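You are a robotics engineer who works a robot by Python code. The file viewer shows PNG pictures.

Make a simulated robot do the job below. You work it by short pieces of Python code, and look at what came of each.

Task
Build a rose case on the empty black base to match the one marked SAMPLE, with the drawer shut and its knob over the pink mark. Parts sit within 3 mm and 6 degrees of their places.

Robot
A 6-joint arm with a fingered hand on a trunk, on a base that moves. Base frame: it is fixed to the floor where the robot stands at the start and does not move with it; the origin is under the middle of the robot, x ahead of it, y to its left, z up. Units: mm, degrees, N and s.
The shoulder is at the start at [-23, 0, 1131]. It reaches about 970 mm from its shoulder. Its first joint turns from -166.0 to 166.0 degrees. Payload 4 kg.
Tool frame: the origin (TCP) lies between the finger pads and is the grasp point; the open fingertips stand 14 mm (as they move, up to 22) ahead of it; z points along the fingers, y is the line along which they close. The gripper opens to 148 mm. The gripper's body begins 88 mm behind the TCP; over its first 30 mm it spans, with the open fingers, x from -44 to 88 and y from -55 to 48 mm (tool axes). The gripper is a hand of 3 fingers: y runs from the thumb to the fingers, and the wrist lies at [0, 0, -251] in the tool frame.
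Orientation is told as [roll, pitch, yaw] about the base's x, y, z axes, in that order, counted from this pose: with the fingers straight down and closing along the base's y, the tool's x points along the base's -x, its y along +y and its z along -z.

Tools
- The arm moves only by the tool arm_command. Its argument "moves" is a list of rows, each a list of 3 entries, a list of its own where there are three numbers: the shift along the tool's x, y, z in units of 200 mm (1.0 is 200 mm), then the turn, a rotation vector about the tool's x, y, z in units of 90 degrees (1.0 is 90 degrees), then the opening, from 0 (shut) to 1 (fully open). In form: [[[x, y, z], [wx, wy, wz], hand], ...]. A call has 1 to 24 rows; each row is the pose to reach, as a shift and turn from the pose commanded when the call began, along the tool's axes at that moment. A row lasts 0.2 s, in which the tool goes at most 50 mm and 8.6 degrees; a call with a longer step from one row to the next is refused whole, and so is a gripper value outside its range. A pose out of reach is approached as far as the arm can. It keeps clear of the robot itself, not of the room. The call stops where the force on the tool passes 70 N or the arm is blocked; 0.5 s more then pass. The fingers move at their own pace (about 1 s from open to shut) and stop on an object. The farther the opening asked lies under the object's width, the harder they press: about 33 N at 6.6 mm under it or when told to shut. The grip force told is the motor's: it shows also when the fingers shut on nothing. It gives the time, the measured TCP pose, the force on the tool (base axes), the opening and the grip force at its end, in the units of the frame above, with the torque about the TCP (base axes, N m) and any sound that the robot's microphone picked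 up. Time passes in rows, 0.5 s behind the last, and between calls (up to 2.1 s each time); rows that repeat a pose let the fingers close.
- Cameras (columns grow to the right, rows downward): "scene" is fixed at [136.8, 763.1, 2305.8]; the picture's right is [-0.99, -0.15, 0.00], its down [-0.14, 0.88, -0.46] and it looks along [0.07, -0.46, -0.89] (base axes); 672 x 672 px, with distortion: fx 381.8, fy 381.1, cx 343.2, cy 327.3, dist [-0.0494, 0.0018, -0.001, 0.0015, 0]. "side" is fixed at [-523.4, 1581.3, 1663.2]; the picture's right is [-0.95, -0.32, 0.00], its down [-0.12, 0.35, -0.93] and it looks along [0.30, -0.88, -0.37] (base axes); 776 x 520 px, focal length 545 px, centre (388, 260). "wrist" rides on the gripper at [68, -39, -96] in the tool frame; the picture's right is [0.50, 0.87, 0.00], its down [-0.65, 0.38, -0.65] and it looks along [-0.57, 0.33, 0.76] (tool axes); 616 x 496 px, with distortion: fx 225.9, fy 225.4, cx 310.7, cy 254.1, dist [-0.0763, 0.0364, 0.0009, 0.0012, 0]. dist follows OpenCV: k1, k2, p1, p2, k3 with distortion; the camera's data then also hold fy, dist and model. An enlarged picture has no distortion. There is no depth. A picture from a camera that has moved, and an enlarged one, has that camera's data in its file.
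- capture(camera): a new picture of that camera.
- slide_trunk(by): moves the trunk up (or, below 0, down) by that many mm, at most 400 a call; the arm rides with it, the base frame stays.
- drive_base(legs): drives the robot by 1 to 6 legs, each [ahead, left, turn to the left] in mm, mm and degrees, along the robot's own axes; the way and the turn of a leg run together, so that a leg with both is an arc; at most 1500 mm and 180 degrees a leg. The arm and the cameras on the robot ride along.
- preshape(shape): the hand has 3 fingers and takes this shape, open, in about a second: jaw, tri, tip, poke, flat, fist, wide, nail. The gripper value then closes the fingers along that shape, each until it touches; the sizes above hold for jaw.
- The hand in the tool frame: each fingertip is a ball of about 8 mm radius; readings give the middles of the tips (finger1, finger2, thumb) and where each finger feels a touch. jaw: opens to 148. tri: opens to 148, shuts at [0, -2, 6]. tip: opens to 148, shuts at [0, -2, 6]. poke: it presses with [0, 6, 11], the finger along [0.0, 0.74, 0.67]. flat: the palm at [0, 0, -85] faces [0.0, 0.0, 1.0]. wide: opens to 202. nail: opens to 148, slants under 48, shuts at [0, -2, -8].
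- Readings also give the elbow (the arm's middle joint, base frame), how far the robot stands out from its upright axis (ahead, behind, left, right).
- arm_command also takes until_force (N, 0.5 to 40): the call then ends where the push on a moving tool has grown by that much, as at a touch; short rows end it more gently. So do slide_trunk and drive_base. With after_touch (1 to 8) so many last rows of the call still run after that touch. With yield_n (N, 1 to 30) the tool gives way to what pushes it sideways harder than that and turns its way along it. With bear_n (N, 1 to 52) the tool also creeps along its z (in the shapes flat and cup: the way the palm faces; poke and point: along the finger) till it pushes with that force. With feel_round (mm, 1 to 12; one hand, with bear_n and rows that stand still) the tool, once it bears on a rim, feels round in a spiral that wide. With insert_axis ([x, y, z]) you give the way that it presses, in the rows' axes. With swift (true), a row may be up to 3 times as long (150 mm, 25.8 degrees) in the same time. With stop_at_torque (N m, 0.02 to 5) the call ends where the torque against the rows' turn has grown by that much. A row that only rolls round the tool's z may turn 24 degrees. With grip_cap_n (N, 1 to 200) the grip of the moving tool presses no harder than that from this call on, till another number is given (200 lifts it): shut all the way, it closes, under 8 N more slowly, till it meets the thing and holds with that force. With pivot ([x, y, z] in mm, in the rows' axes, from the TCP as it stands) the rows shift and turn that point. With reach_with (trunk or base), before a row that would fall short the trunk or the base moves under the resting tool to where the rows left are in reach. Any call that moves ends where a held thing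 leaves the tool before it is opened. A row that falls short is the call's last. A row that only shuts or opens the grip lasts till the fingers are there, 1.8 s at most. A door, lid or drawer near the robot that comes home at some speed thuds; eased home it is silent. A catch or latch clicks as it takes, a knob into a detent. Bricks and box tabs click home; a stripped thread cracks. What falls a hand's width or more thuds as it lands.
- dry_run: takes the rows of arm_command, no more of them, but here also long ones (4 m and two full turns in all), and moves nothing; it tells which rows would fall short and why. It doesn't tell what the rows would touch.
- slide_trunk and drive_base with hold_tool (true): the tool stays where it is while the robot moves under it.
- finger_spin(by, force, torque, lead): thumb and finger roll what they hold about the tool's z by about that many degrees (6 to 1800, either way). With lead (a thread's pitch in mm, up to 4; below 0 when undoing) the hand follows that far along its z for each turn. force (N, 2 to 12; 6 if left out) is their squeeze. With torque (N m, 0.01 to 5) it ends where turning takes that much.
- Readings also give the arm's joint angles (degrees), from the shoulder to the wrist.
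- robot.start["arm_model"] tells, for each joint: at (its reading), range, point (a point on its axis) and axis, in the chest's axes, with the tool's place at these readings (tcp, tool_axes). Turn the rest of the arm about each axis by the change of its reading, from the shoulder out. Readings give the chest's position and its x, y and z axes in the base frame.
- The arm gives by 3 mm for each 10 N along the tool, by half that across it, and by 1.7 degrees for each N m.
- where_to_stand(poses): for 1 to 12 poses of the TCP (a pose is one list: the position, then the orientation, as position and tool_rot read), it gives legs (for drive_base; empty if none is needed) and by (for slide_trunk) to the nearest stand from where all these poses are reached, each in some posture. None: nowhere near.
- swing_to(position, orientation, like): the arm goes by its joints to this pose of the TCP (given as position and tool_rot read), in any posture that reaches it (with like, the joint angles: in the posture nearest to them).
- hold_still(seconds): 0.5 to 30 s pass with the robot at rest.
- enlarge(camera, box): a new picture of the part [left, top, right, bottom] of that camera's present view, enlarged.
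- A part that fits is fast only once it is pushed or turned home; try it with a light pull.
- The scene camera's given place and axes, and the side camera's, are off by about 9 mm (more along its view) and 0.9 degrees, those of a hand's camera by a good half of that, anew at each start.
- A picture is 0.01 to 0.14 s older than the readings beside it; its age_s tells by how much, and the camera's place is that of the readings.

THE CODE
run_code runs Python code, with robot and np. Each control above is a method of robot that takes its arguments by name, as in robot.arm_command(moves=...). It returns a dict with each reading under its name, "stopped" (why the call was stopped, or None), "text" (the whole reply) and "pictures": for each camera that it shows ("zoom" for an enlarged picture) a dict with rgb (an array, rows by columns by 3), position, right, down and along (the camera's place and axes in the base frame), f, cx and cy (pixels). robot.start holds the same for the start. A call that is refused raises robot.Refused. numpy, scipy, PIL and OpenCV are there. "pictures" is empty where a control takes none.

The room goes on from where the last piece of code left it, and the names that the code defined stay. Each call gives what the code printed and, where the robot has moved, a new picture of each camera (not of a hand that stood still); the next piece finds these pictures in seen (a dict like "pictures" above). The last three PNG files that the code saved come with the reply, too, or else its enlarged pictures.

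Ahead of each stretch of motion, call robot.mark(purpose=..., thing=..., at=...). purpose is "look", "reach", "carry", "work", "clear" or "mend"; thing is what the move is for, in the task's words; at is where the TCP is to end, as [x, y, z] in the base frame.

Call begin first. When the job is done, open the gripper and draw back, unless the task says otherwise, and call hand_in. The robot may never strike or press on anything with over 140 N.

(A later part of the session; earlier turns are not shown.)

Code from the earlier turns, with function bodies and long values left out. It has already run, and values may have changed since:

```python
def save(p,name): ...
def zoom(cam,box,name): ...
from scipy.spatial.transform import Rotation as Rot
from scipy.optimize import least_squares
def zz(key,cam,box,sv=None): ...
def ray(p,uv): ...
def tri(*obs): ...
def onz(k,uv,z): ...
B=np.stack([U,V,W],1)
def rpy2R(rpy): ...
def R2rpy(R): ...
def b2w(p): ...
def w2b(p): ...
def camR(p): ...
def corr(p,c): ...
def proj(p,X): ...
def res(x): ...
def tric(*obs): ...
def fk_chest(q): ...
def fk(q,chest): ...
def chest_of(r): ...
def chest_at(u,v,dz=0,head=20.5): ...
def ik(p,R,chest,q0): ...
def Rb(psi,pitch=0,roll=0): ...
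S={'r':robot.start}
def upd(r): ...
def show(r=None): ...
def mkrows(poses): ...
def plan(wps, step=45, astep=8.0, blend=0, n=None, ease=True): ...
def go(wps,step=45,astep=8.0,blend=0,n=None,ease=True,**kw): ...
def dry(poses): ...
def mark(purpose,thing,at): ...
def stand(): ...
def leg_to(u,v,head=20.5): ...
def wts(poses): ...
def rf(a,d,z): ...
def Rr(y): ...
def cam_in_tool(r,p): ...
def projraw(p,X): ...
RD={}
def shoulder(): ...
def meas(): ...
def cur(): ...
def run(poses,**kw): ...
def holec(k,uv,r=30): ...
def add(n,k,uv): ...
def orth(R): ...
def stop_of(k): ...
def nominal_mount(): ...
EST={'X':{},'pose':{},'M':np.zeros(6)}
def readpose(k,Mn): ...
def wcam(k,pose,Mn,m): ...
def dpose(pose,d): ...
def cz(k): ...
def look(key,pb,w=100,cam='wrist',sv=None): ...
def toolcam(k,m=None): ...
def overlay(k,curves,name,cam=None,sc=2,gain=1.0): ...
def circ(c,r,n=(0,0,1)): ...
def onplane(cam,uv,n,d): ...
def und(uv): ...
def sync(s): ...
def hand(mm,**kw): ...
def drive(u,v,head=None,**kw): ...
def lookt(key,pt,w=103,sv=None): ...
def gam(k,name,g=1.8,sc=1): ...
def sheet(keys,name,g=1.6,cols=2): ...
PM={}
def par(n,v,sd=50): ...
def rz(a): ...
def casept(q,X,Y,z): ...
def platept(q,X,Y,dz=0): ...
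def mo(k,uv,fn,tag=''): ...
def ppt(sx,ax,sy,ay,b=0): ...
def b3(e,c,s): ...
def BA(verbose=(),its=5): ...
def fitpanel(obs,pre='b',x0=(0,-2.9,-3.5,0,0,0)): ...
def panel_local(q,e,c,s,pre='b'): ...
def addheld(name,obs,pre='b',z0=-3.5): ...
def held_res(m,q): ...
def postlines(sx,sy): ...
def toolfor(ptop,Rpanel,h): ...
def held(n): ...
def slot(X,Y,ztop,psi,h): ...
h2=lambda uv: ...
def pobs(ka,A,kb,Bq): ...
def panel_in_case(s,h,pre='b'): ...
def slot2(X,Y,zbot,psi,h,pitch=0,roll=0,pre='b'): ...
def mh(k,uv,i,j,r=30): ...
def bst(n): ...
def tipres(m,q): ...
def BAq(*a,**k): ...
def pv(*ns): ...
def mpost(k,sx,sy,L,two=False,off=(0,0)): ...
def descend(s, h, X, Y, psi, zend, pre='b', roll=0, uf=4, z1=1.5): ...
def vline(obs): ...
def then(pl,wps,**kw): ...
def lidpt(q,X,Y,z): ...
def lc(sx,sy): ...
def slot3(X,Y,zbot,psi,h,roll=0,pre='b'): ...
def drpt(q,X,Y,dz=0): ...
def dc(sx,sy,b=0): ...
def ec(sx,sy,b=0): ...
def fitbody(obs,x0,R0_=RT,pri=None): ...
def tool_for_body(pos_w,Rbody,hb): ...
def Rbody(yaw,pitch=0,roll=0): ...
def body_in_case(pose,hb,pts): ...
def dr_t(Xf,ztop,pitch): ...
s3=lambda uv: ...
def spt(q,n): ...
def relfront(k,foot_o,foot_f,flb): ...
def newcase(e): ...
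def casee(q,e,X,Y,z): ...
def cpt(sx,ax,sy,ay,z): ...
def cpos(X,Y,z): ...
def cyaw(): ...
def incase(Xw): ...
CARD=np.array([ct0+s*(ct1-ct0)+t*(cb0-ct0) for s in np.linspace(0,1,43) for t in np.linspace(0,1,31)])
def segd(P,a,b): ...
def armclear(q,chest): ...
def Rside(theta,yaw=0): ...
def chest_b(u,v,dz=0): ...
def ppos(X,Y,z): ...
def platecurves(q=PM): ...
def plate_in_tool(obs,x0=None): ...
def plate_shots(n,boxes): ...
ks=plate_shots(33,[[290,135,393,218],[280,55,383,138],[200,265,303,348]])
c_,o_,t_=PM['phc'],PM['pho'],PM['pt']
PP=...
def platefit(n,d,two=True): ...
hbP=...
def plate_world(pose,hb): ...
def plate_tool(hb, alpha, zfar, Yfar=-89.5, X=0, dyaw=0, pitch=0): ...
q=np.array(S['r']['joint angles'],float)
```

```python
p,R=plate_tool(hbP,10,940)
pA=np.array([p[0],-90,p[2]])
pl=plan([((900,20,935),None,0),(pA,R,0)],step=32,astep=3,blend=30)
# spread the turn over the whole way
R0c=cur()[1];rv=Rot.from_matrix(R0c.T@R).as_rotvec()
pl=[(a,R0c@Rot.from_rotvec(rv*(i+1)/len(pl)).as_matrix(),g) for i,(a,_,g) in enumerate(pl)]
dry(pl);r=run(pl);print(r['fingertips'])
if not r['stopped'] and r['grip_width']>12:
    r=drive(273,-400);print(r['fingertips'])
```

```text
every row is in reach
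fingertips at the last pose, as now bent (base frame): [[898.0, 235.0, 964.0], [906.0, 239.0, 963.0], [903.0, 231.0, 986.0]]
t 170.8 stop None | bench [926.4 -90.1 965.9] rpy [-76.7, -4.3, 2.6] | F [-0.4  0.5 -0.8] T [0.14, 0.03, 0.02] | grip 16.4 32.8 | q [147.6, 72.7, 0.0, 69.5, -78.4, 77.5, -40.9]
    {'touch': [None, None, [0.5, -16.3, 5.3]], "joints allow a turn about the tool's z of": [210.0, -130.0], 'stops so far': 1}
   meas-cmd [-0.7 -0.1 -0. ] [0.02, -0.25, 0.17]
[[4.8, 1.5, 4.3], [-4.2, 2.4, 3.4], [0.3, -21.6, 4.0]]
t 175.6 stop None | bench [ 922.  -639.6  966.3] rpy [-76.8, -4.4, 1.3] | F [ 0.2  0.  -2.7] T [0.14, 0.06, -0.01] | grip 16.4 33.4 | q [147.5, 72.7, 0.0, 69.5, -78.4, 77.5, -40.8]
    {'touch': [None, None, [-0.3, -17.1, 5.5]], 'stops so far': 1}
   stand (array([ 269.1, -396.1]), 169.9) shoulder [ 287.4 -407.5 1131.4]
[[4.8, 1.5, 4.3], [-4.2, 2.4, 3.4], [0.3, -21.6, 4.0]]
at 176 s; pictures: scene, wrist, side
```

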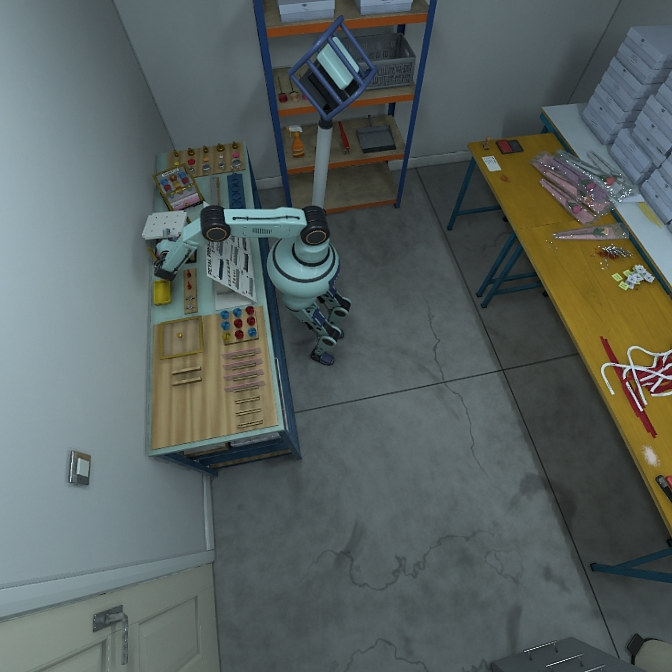

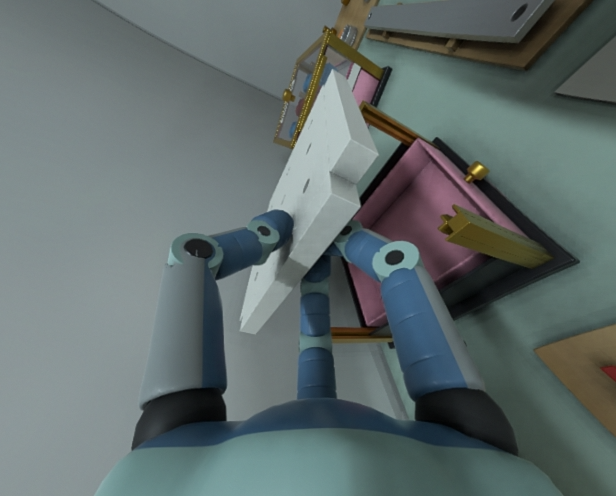

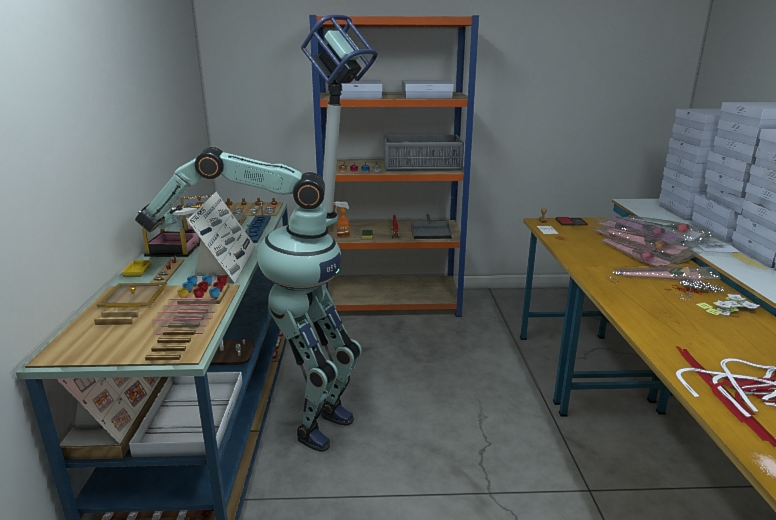

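```python
BOX=[[290,135,393,218],[280,55,383,138],[200,265,303,348]]
ks=plate_shots(34,BOX)
def heldplate_curves(hb,pose):
    p,R=pose;c,o=c_,o_;P=[(c,c),(c,o),(-c,o),(-c,c),(-o,c),(-o,-c),(-c,-c),(-c,-o),(c,-o),(c,-c),(o,-c),(o,c),(c,c)]
    W=lambda X:p+R@(hb[0]+hb[1]@np.array(X,float))
    return [np.array([W((x,y,dz)) for x,y in P]) for dz in(0,-t_)]+[W((i*50,j*50,0)) for i in(-1,0,1) for j in(-1,0,1)]
I0=(np.zeros(3),np.eye(3))
for k,n in zip(ks,'abc'): overlay(k,heldplate_curves(hbP,I0),n+'.png',cam=toolcam(k),gain=1.3)
```

```text
at 176 s; pictures: a.png, b.png, c.png
```

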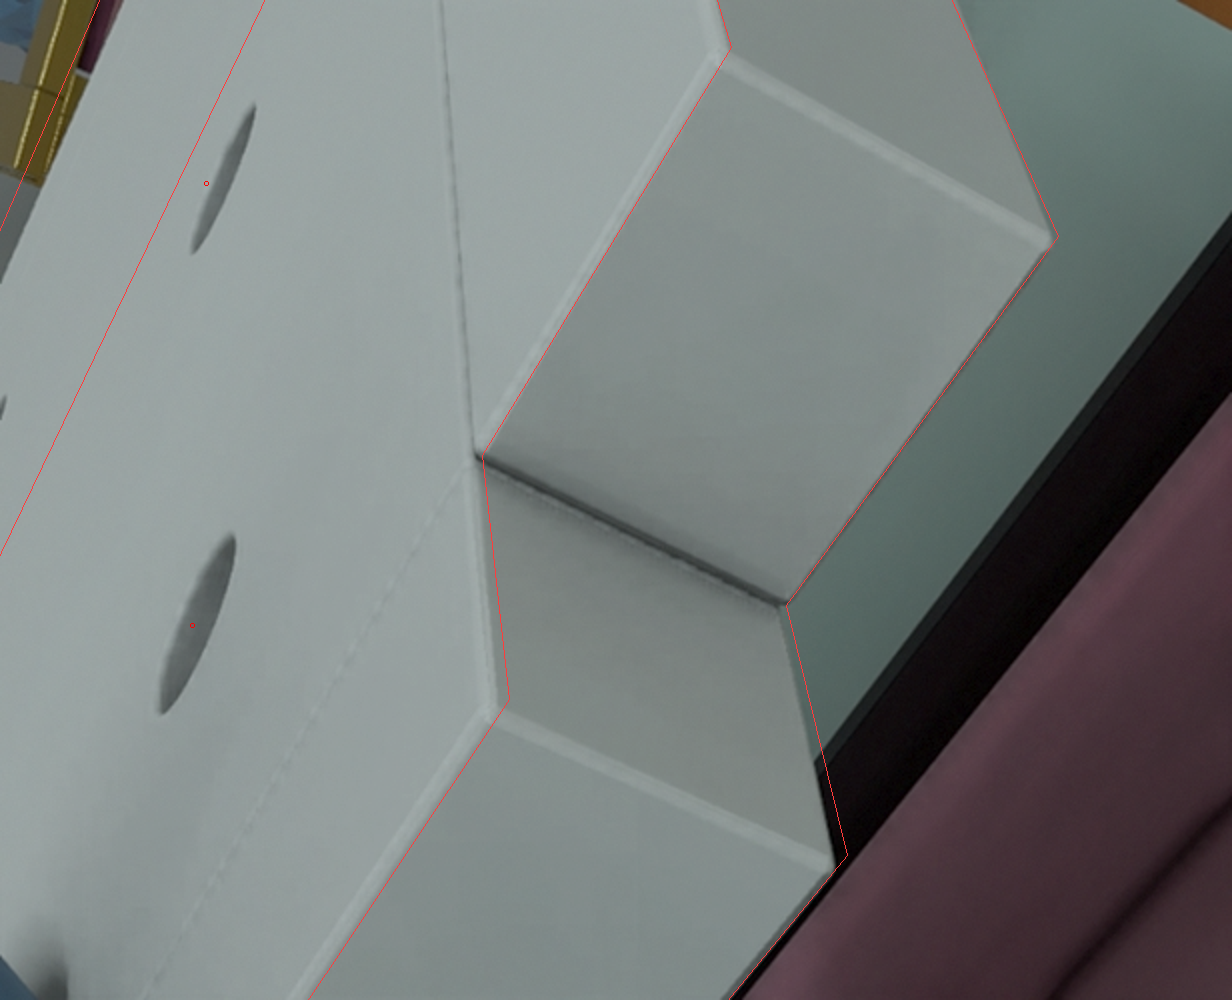

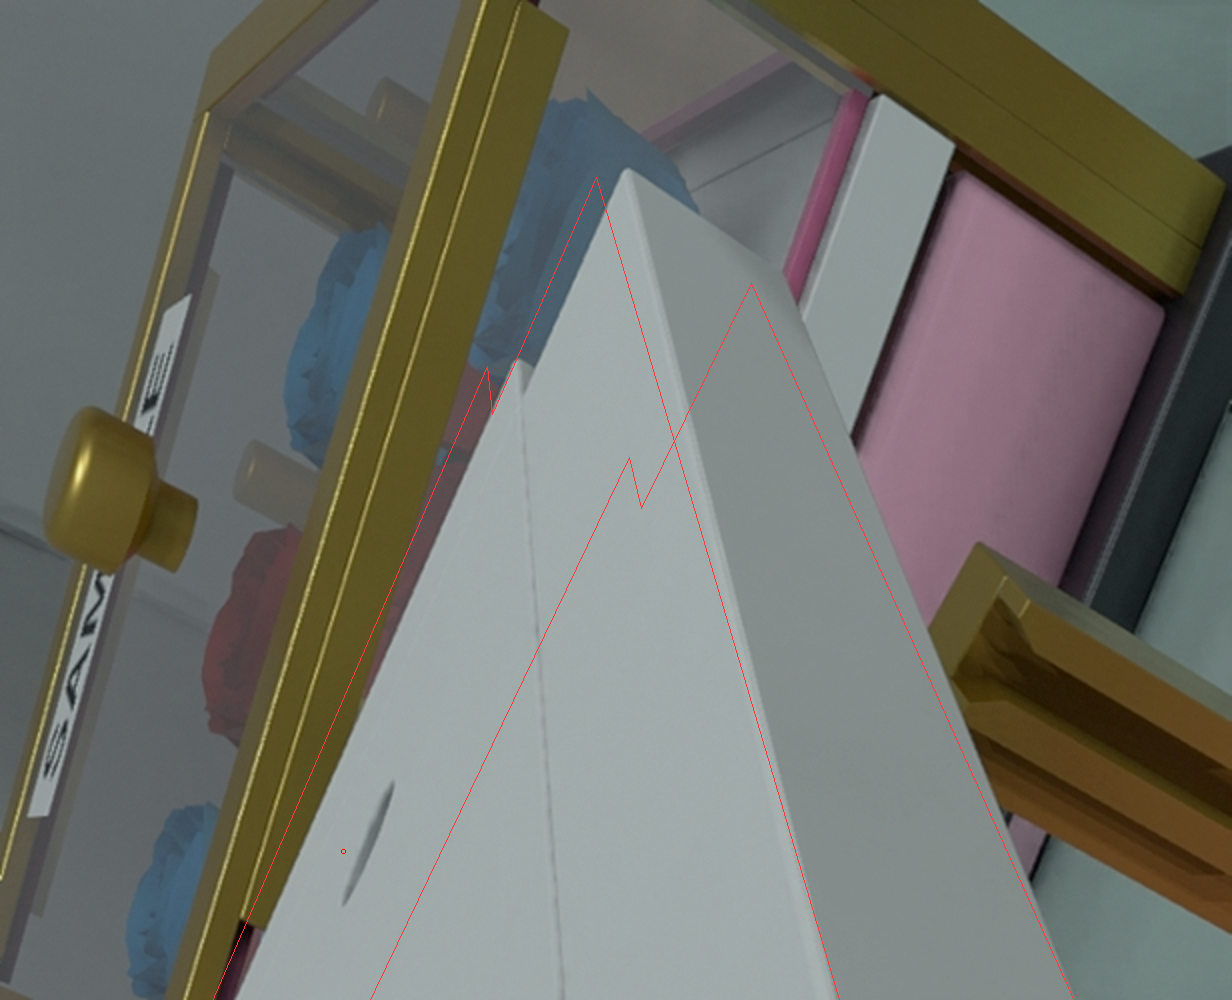

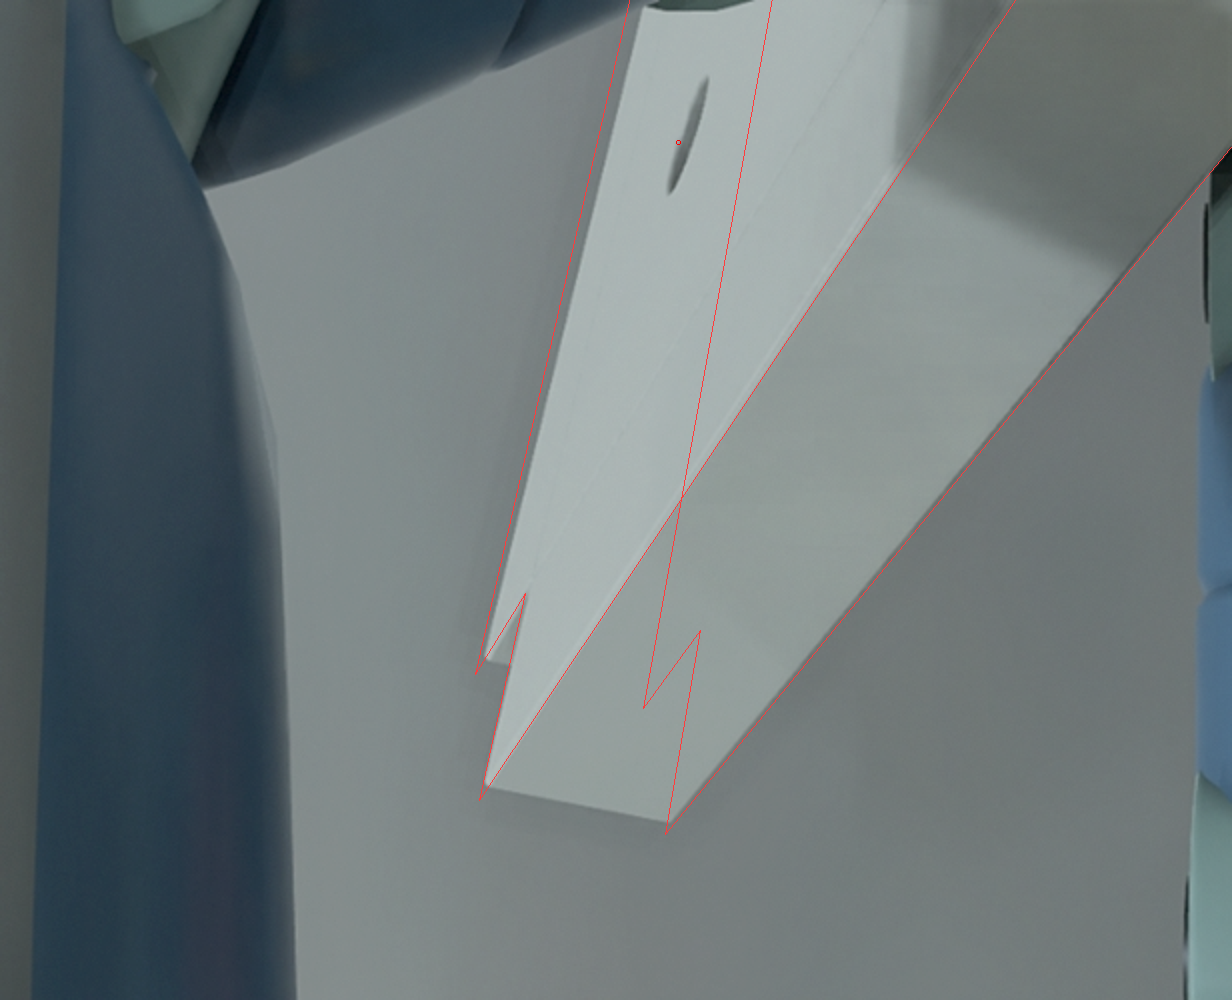

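```python
hbP=platefit(34,{'a1':(723,54),'a1b':(1056,240),'a2':(474,454),'a2b':(782,605),'a3':(492,716),'a3b':(838,868),'hfl':(198,624),'hfm':(223,179),'b1':(627,167),'b1b':(782,272),'b2':(517,357),'hfr':(368,843),'c1':(484,788),'c1b':(669,823),'c2':(484,661),'hbl':(688,135)})
plate_world(meas(),hbP)
def postcurves(sx,sy,zs=('zt',)):
    ao,ac,af,ai=[PM[n] for n in('ao','ac','af','ai')]
    P=[(ao,ao),(af,ao),(af,88),(ac,88),(ac,84),(af,84),(af,ai),(ai,ai),(ai,af),(84,af),(84,ac),(88,ac),(88,af),(ao,af),(ao,ao)]
    C=[np.array([cpos(sx*x,sy*y,PM[z] if isinstance(z,str) else z) for x,y in P]) for z in zs]
    C+=[np.array([cpos(sx*x,sy*y,PM['zt']),cpos(sx*x,sy*y,PM['zb'])]) for x,y in[(ao,ao),(af,ao),(ao,af)]]
    return C
pv('a')
for k,(sx,sy),n in zip(['w34_fl','w34_fr','w34_bl'],[(-1,1),(-1,-1),(1,1)],'abc'):
    look(k,w2b(cpos(sx*84,sy*84,900)));overlay(k,postcurves(sx,sy),n+'.png',gain=1.7)
```

```text
body in tool [-19.71, -19.22, 78.05, 2.78, 7.79, -2.86] sd [0.04, 0.05, 0.08, 0.03, 0.02, 0.03] res [ 0.  -1.3 -0.2  1.   0.5  2.7  0.4  3.3  0.6 -4.  -1.  -1.1 -0.9  0.7  0.  -0.  -0.3 -0.9  0.3 -0.2  0.1 -0.7 -0.2  0.9  0.2 -0.2  0.1  0.4  0.1  0.3  0.1 -0.2]
plate centre [ 943.4 -719.5  968.7] roll(x),pitch(y),yaw [10.7  0.  -5.7]
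    [-75.0, 91.0, -13.0] [ 877.8 -620.6  972.4]
    [75.0, 91.0, -13.0] [1027.4 -635.6  972.3]
    [-75.0, -91.0, -13.0] [ 859.9 -798.4  938.6]
    [75.0, -91.0, -13.0] [1009.5 -813.4  938.6]
ao 90.80, ac 82.08, af 75.96, ai 81.01, ab 98.00
at 176 s; pictures: a.png, b.png, c.png
```

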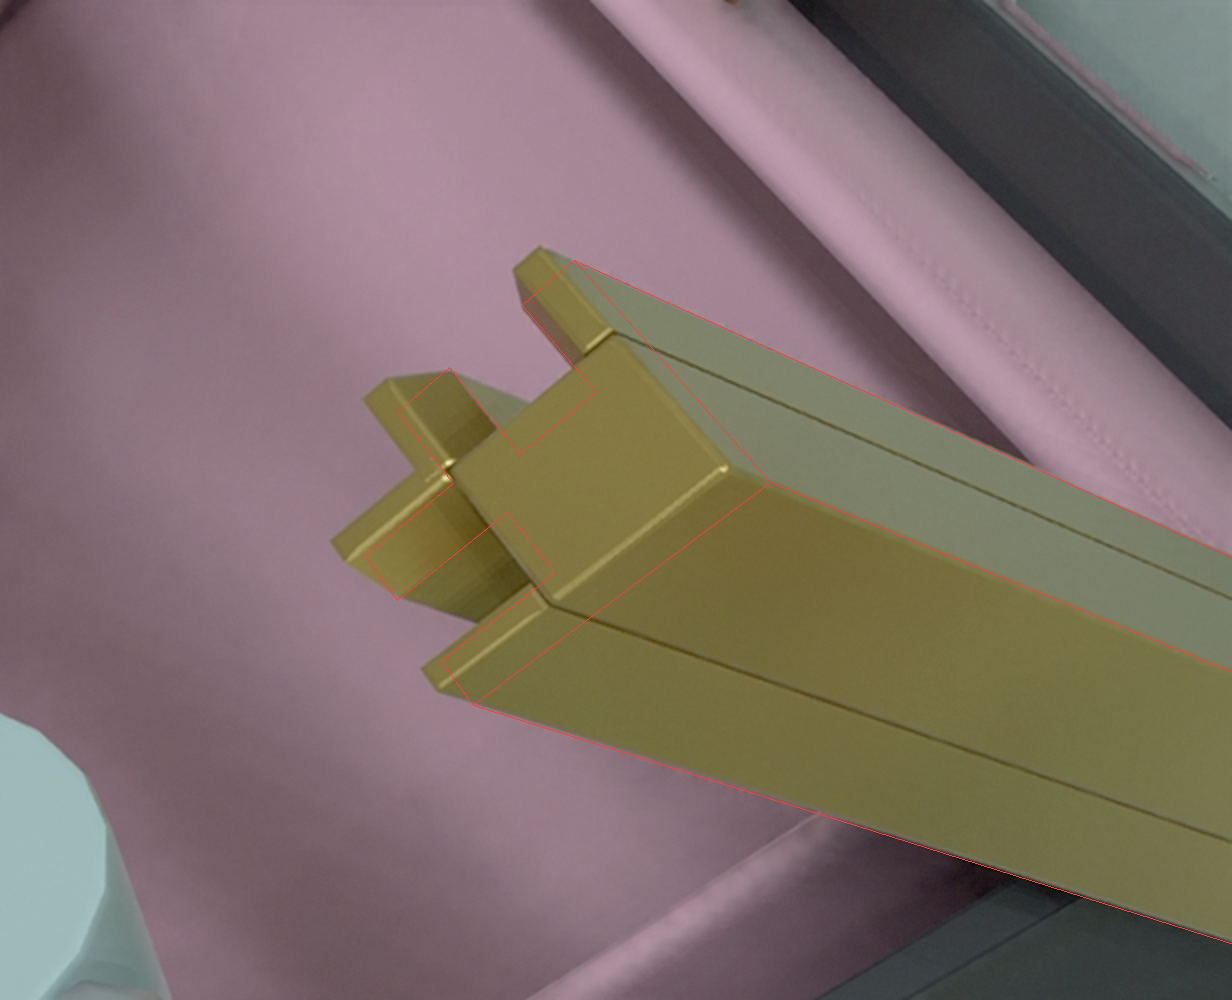

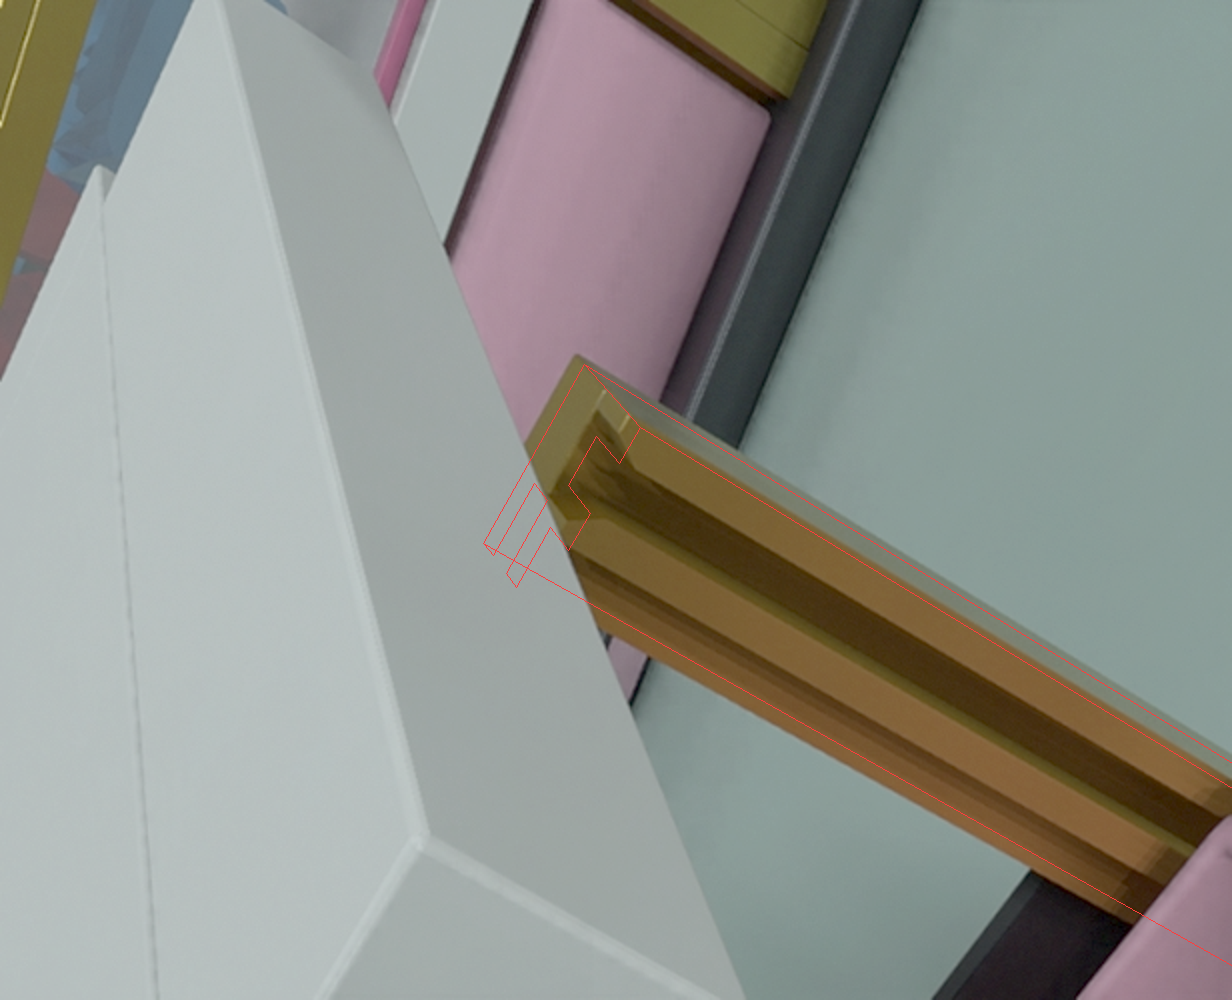

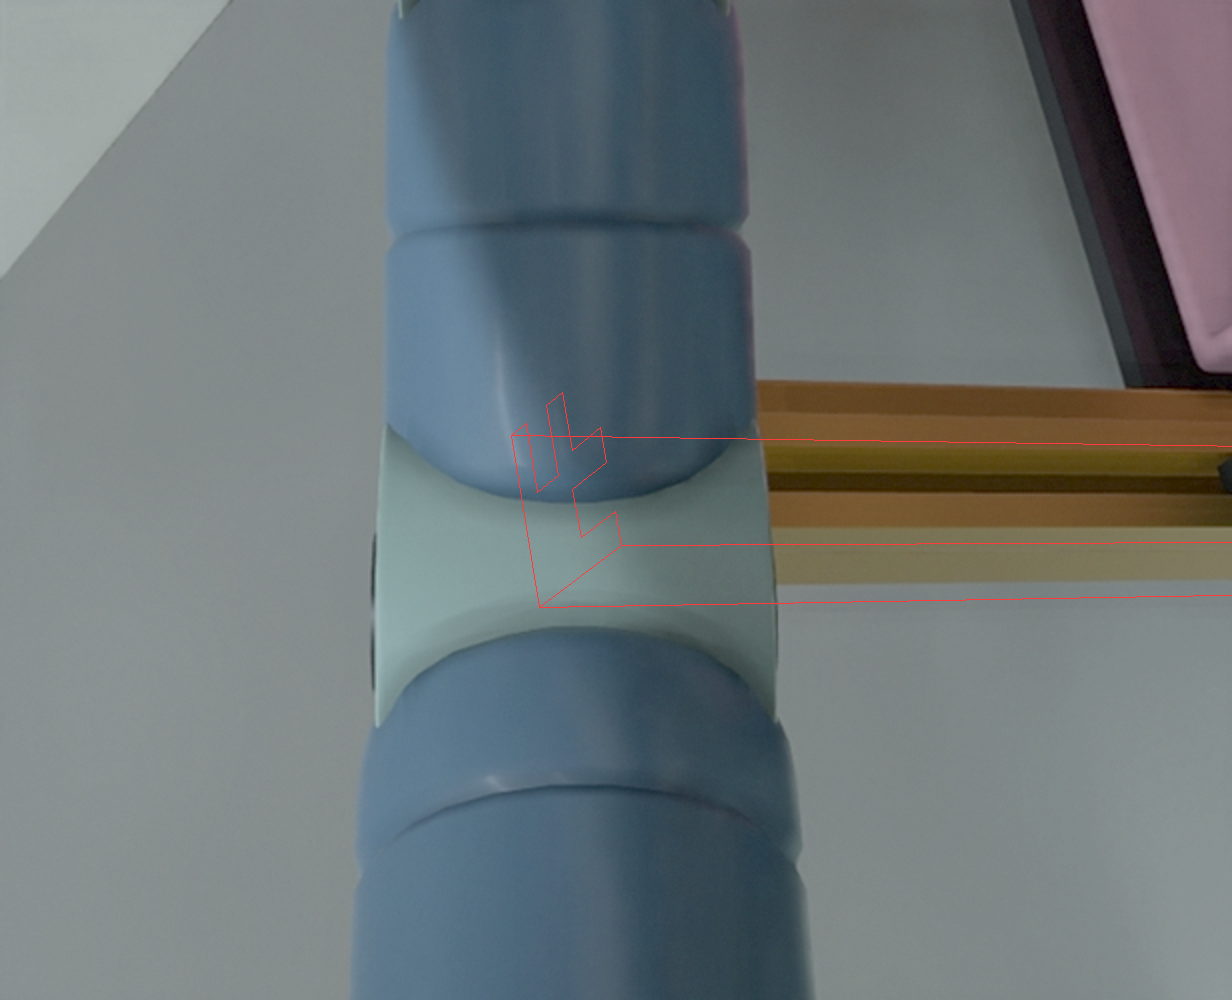

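```python
def handfit(key0,pts,lines,two=True,yawsd=0.3,tiltsd=0.12,possd=3,quiet=False):
    # pts: (key,uv,(X,Y,z)) in case frame; lines: (key,uv,(X,Y)) vertical edge or (key,uv,(P1,P2))
    rp=readpose(key0,EST['Mn']);Mn=EST['Mn'];H=(h2 if two else np.array)
    def pose(x): return rp[0]+B@x[:3],Rot.from_rotvec(B@np.radians(x[3:])).as_matrix()@rp[1]
    def res(x):
        po=pose(x);cams={};r=[]
        for k in {o[0] for o in pts+lines}: cams[k]=wcam(k,po,Mn,EST['M'])
        for k,uv,X in pts: r+=list(proj(cams[k],cpos(*X))[0]-H(uv))
        for k,uv,XY in lines:
            P=[cpos(XY[0],XY[1],PM['zt']),cpos(XY[0],XY[1],PM['zb'])] if np.ndim(XY[0])==0 else [cpos(*XY[0]),cpos(*XY[1])]
            a,b=proj(cams[k],np.array(P));d=(b-a)/np.linalg.norm(b-a);e=H(uv)-a;r.append(e[0]*d[1]-e[1]*d[0])
        return np.array(r)
    s=least_squares(lambda x:np.concatenate([res(x)/1.2,x/[possd,possd,possd,tiltsd,tiltsd,yawsd]]),np.zeros(6),loss='soft_l1',f_scale=1.5)
    sd=np.sqrt(np.diag(np.linalg.inv(s.jac.T@s.jac)))
    if not quiet: print('hand vs reading',np.round(s.x,2).tolist(),'sd',np.round(sd,2).tolist(),'\n res',res(s.x))
    EST['pose'][stop_of(key0)]=pose(s.x);return pose(s.x)
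ao,ac,af,ai,zt,zb=[PM[n] for n in('ao','ac','af','ai','zt','zb')]
po=handfit('w34_fl',[('w34_fl',(729,469),(-ao,ao,zt)),('w34_fl',(439,692),(-af,ao,zt)),('w34_fl',(541,246),(-ao,af,zt)),('w34_fl',(364,400),(-ai,af,zt)),('w34_fl',(331,541),(-af,ai,zt)),('w34_fr',(577,353),(-ao,-ao,zt))],
 [('w34_fl',(1232,945),(-af,ao)),('w34_fl',(1232,556),(-ao,af)),('w34_fr',(1232,751),(-ao,-ao)),('w34_bl',(800,584),(ao,ao)),('w34_bl',(1232,580),(ao,ao)),('w34_bl',(800,527),(af,ao)),('w34_bl',(1232,526),(af,ao)),('w34_bl',(800,381),(ai,af))])
KP=[(-c_,-o_,-t_),(c_,-o_,-t_),(-o_,-c_,-t_),(o_,-c_,-t_),(-o_,-c_,0),(-o_,c_,-t_),(o_,c_,-t_),(-c_,o_,-t_),(c_,o_,-t_)]
body_in_case(po,hbP,KP)
look('s_p34',w2b(cpos(0,0,900)),w=80,cam='scene');overlay('s_p34',heldplate_curves(hbP,po)+postcurves(1,1)+postcurves(-1,1)+postcurves(1,-1)+postcurves(-1,-1),'a.png',gain=1.3)
```

```text
hand vs reading [-0.42, 1.37, -1.13, -0.14, -0.08, 0.28] sd [0.13, 0.13, 0.23, 0.07, 0.09, 0.04] 
 res [ 0.7 -0.2 -0.9 -0.6 -0.4  0.9  0.5 -0.5  0.5  0.8 -0.  -1.2 -1.8  1.2  1.2  0.4 -0.1 -0.3  0.2 -0.1]
   [-75.0, -91.0, -13.0] [-85.4, -85.0, 938.2]
   [75.0, -91.0, -13.0] [64.9, -89.0, 938.2]
   [-91.0, -75.0, -13.0] [-100.7, -69.1, 941.1]
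   [91.0, -75.0, -13.0] [81.0, -73.9, 941.1]
   [-91.0, -75.0, 0.0] [-100.8, -71.6, 954.3]
   [-91.0, 75.0, -13.0] [-96.8, 78.6, 968.5]
   [91.0, 75.0, -13.0] [84.9, 73.8, 968.5]
   [-75.0, 91.0, -13.0] [-80.7, 93.7, 971.4]
   [75.0, 91.0, -13.0] [69.6, 89.7, 971.4]
at 176 s; pictures: a.png
```

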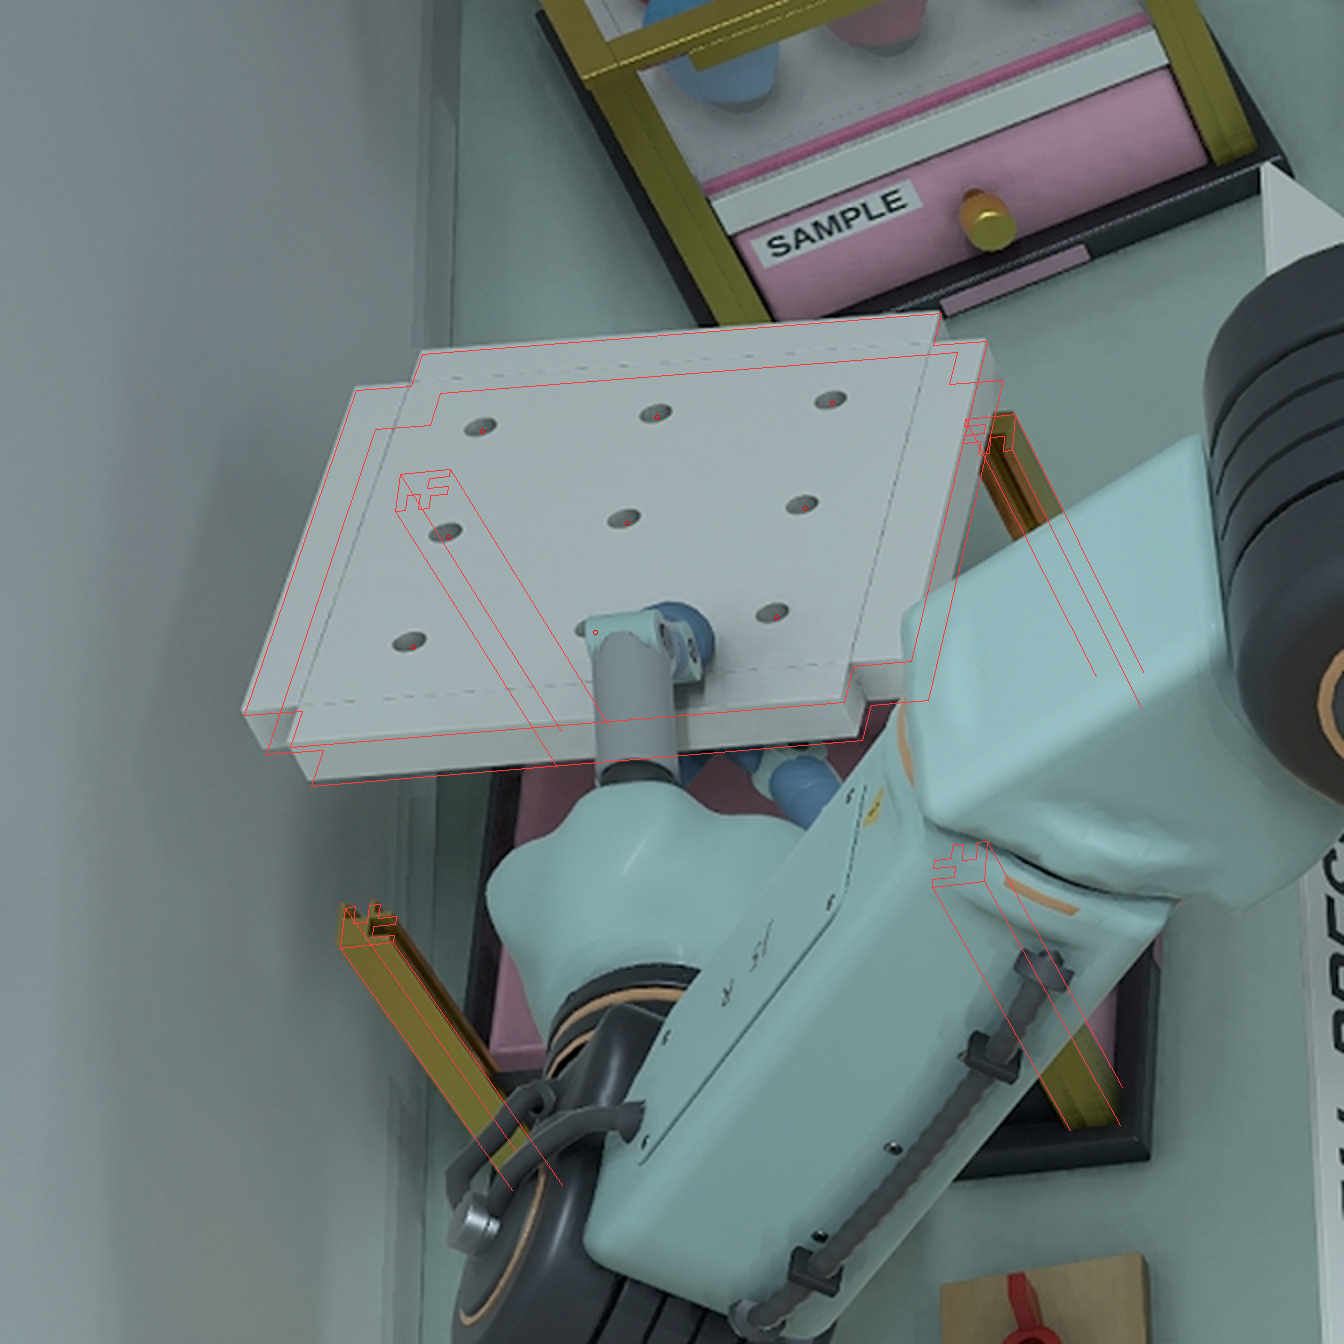

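```python
sync('w34')
p1,R1=plate_tool(hbP,15,921,-86.1);p2,R2=plate_tool(hbP,15,911,-86.1)
pl=then(plan([(p1,R1,0)],step=10,astep=2),[(p2,R2,0)],step=5,ease=False)
r=run(pl)
ks=plate_shots(35,BOX)
for k,n in zip(ks,'abc'): overlay(k,heldplate_curves(hbP,I0),n+'.png',cam=toolcam(k),gain=1.3)
for k,(sx,sy) in zip(['w35_fl','w35_fr','w35_bl'],[(-1,1),(-1,-1),(1,1)]): look(k,w2b(cpos(sx*84,sy*84,895)))
```

```text
t 177.3 stop None | bench [ 928.3 -644.3  950.2] rpy [-72.3, -5.0, 2.5] | F [ 0.   0.3 -1.2] T [0.12, 0.03, -0.02] | grip 16.4 33.6 | q [148.4, 72.0, 0.0, 70.4, -77.1, 72.4, -41.0]
    {'touch': [None, None, [-0.2, -16.8, 4.0]], "joints allow a turn about the tool's z of": [210.0, -130.0], 'stops so far': 1}
   meas-cmd [ 1.1 -3.  -0.7] [0.21, -0.06, -0.13]
at 177 s; pictures: scene, wrist, side, a.png, b.png, c.png
```

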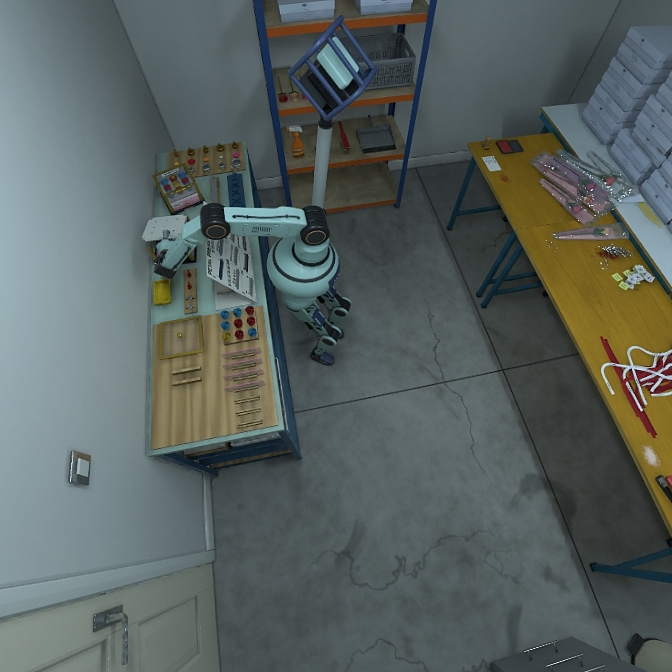

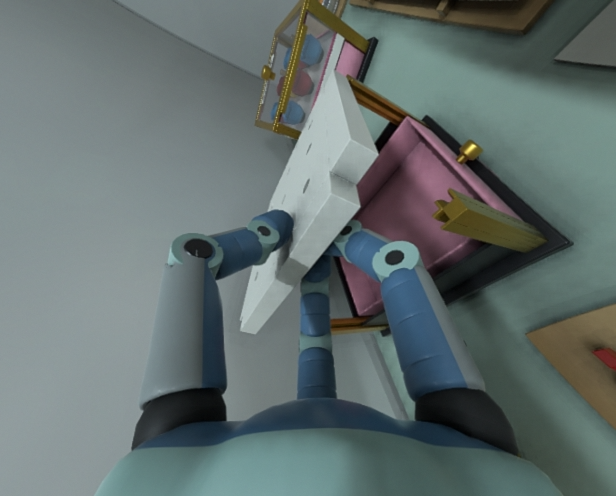

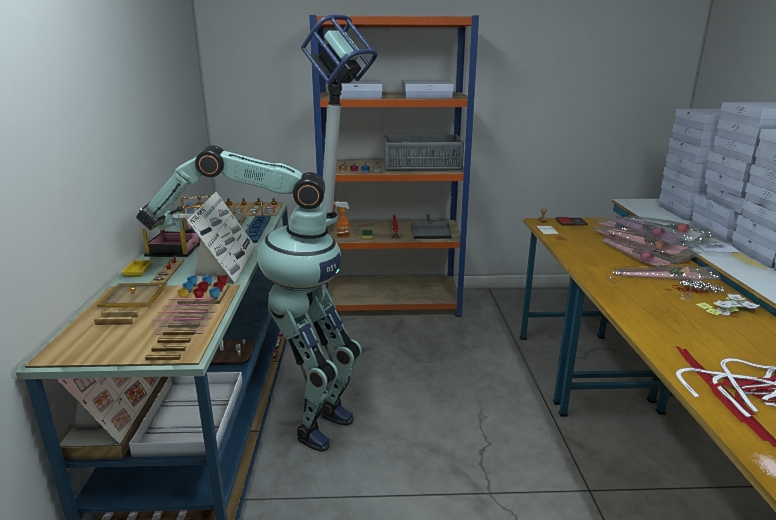

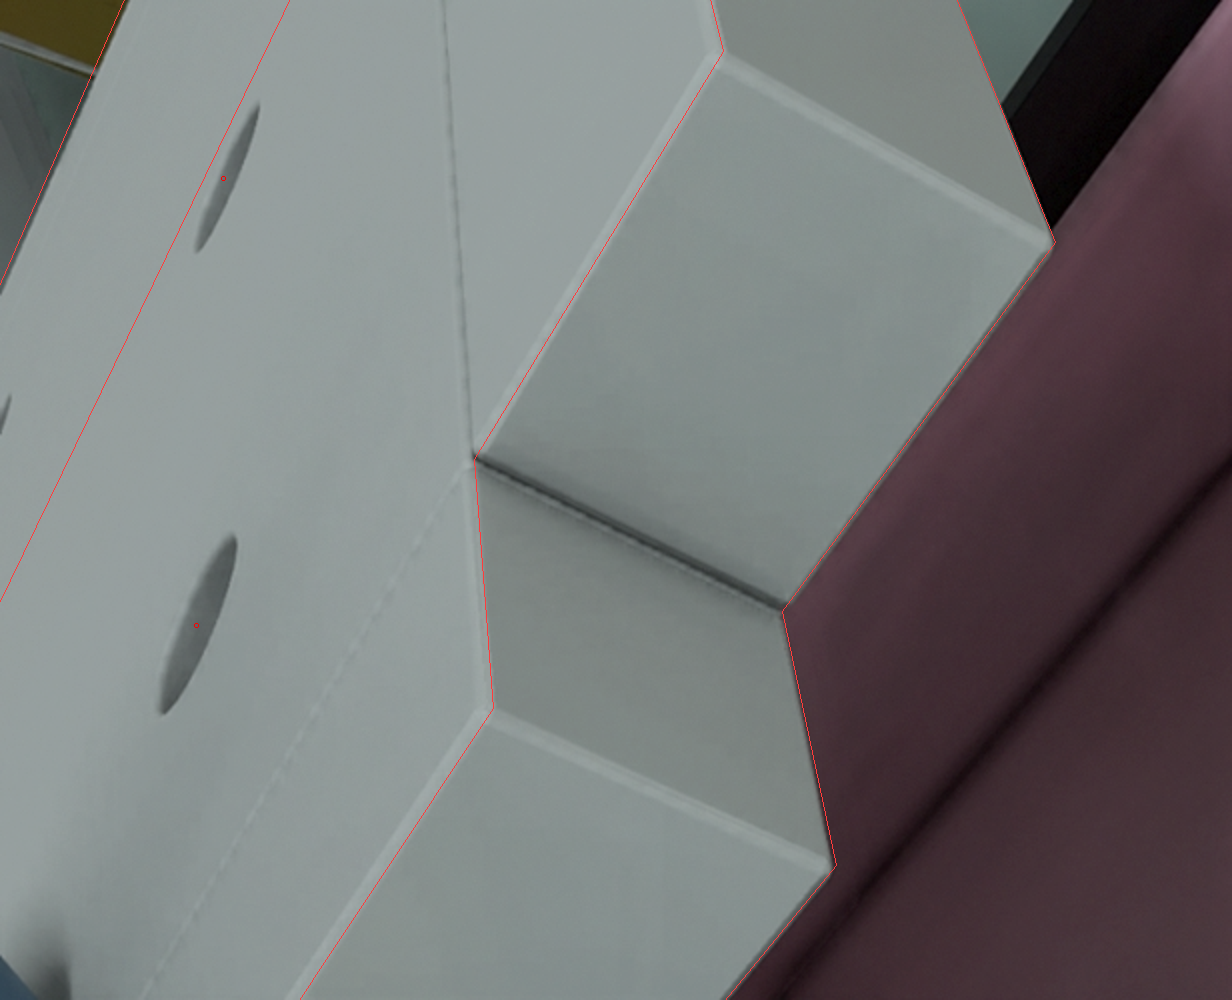

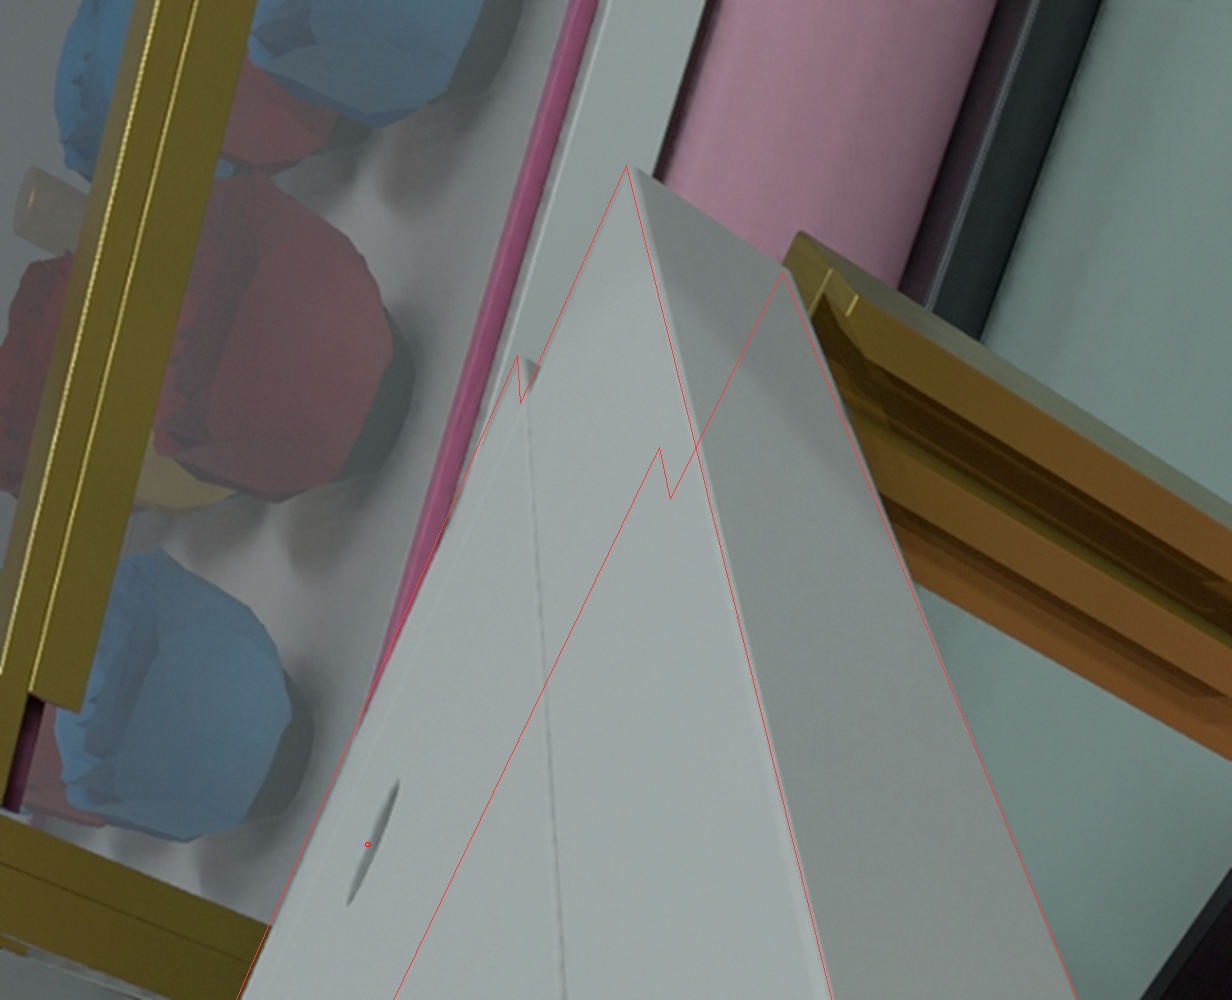

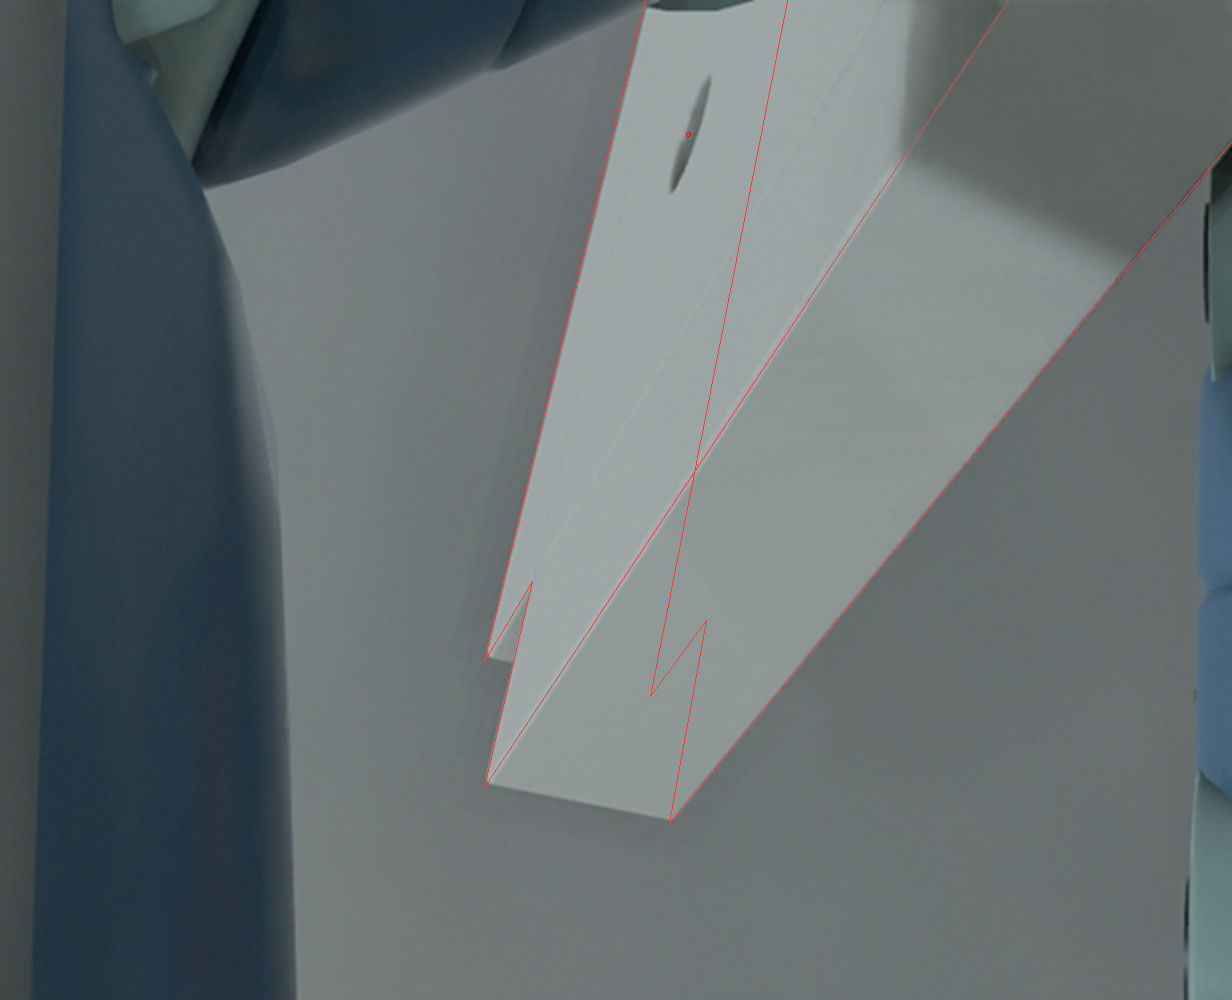

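```python
hbP=platefit(35,{'a1':(722,53),'a1b':(1055,241),'a2':(473,456),'a2b':(782,607),'a3':(489,714),'a3b':(835,868),'hfl':(199,624),'hfm':(227,178),'b1':(633,164),'b1b':(789,270),'b2':(524,355),'hfr':(373,842),'c1':(486,784),'c1b':(671,821),'c2':(486,657),'hbl':(691,134)})
look('w35_bl',w2b(cpos(84,84,865)))
for k,(sx,sy),n in zip(['w35_fl','w35_fr','w35_bl'],[(-1,1),(-1,-1),(1,1)],'abc'): overlay(k,postcurves(sx,sy),n+'.png',gain=1.7)
```

```text
body in tool [-19.52, -18.99, 78.15, 2.62, 7.92, -2.91] sd [0.04, 0.05, 0.08, 0.03, 0.02, 0.03] res [-0.2 -0.9  0.   0.6  0.4  1.7  0.1  2.5  0.6 -2.8 -0.6 -0.7 -0.7  0.5 -0.  -0.  -0.  -0.4  0.2 -0.2 -0.  -0.7  0.   0.8  0.1  0.1 -0.2 -0.   0.4  0.7 -0.  -0.8]
at 177 s; pictures: a.png, b.png, c.png
```

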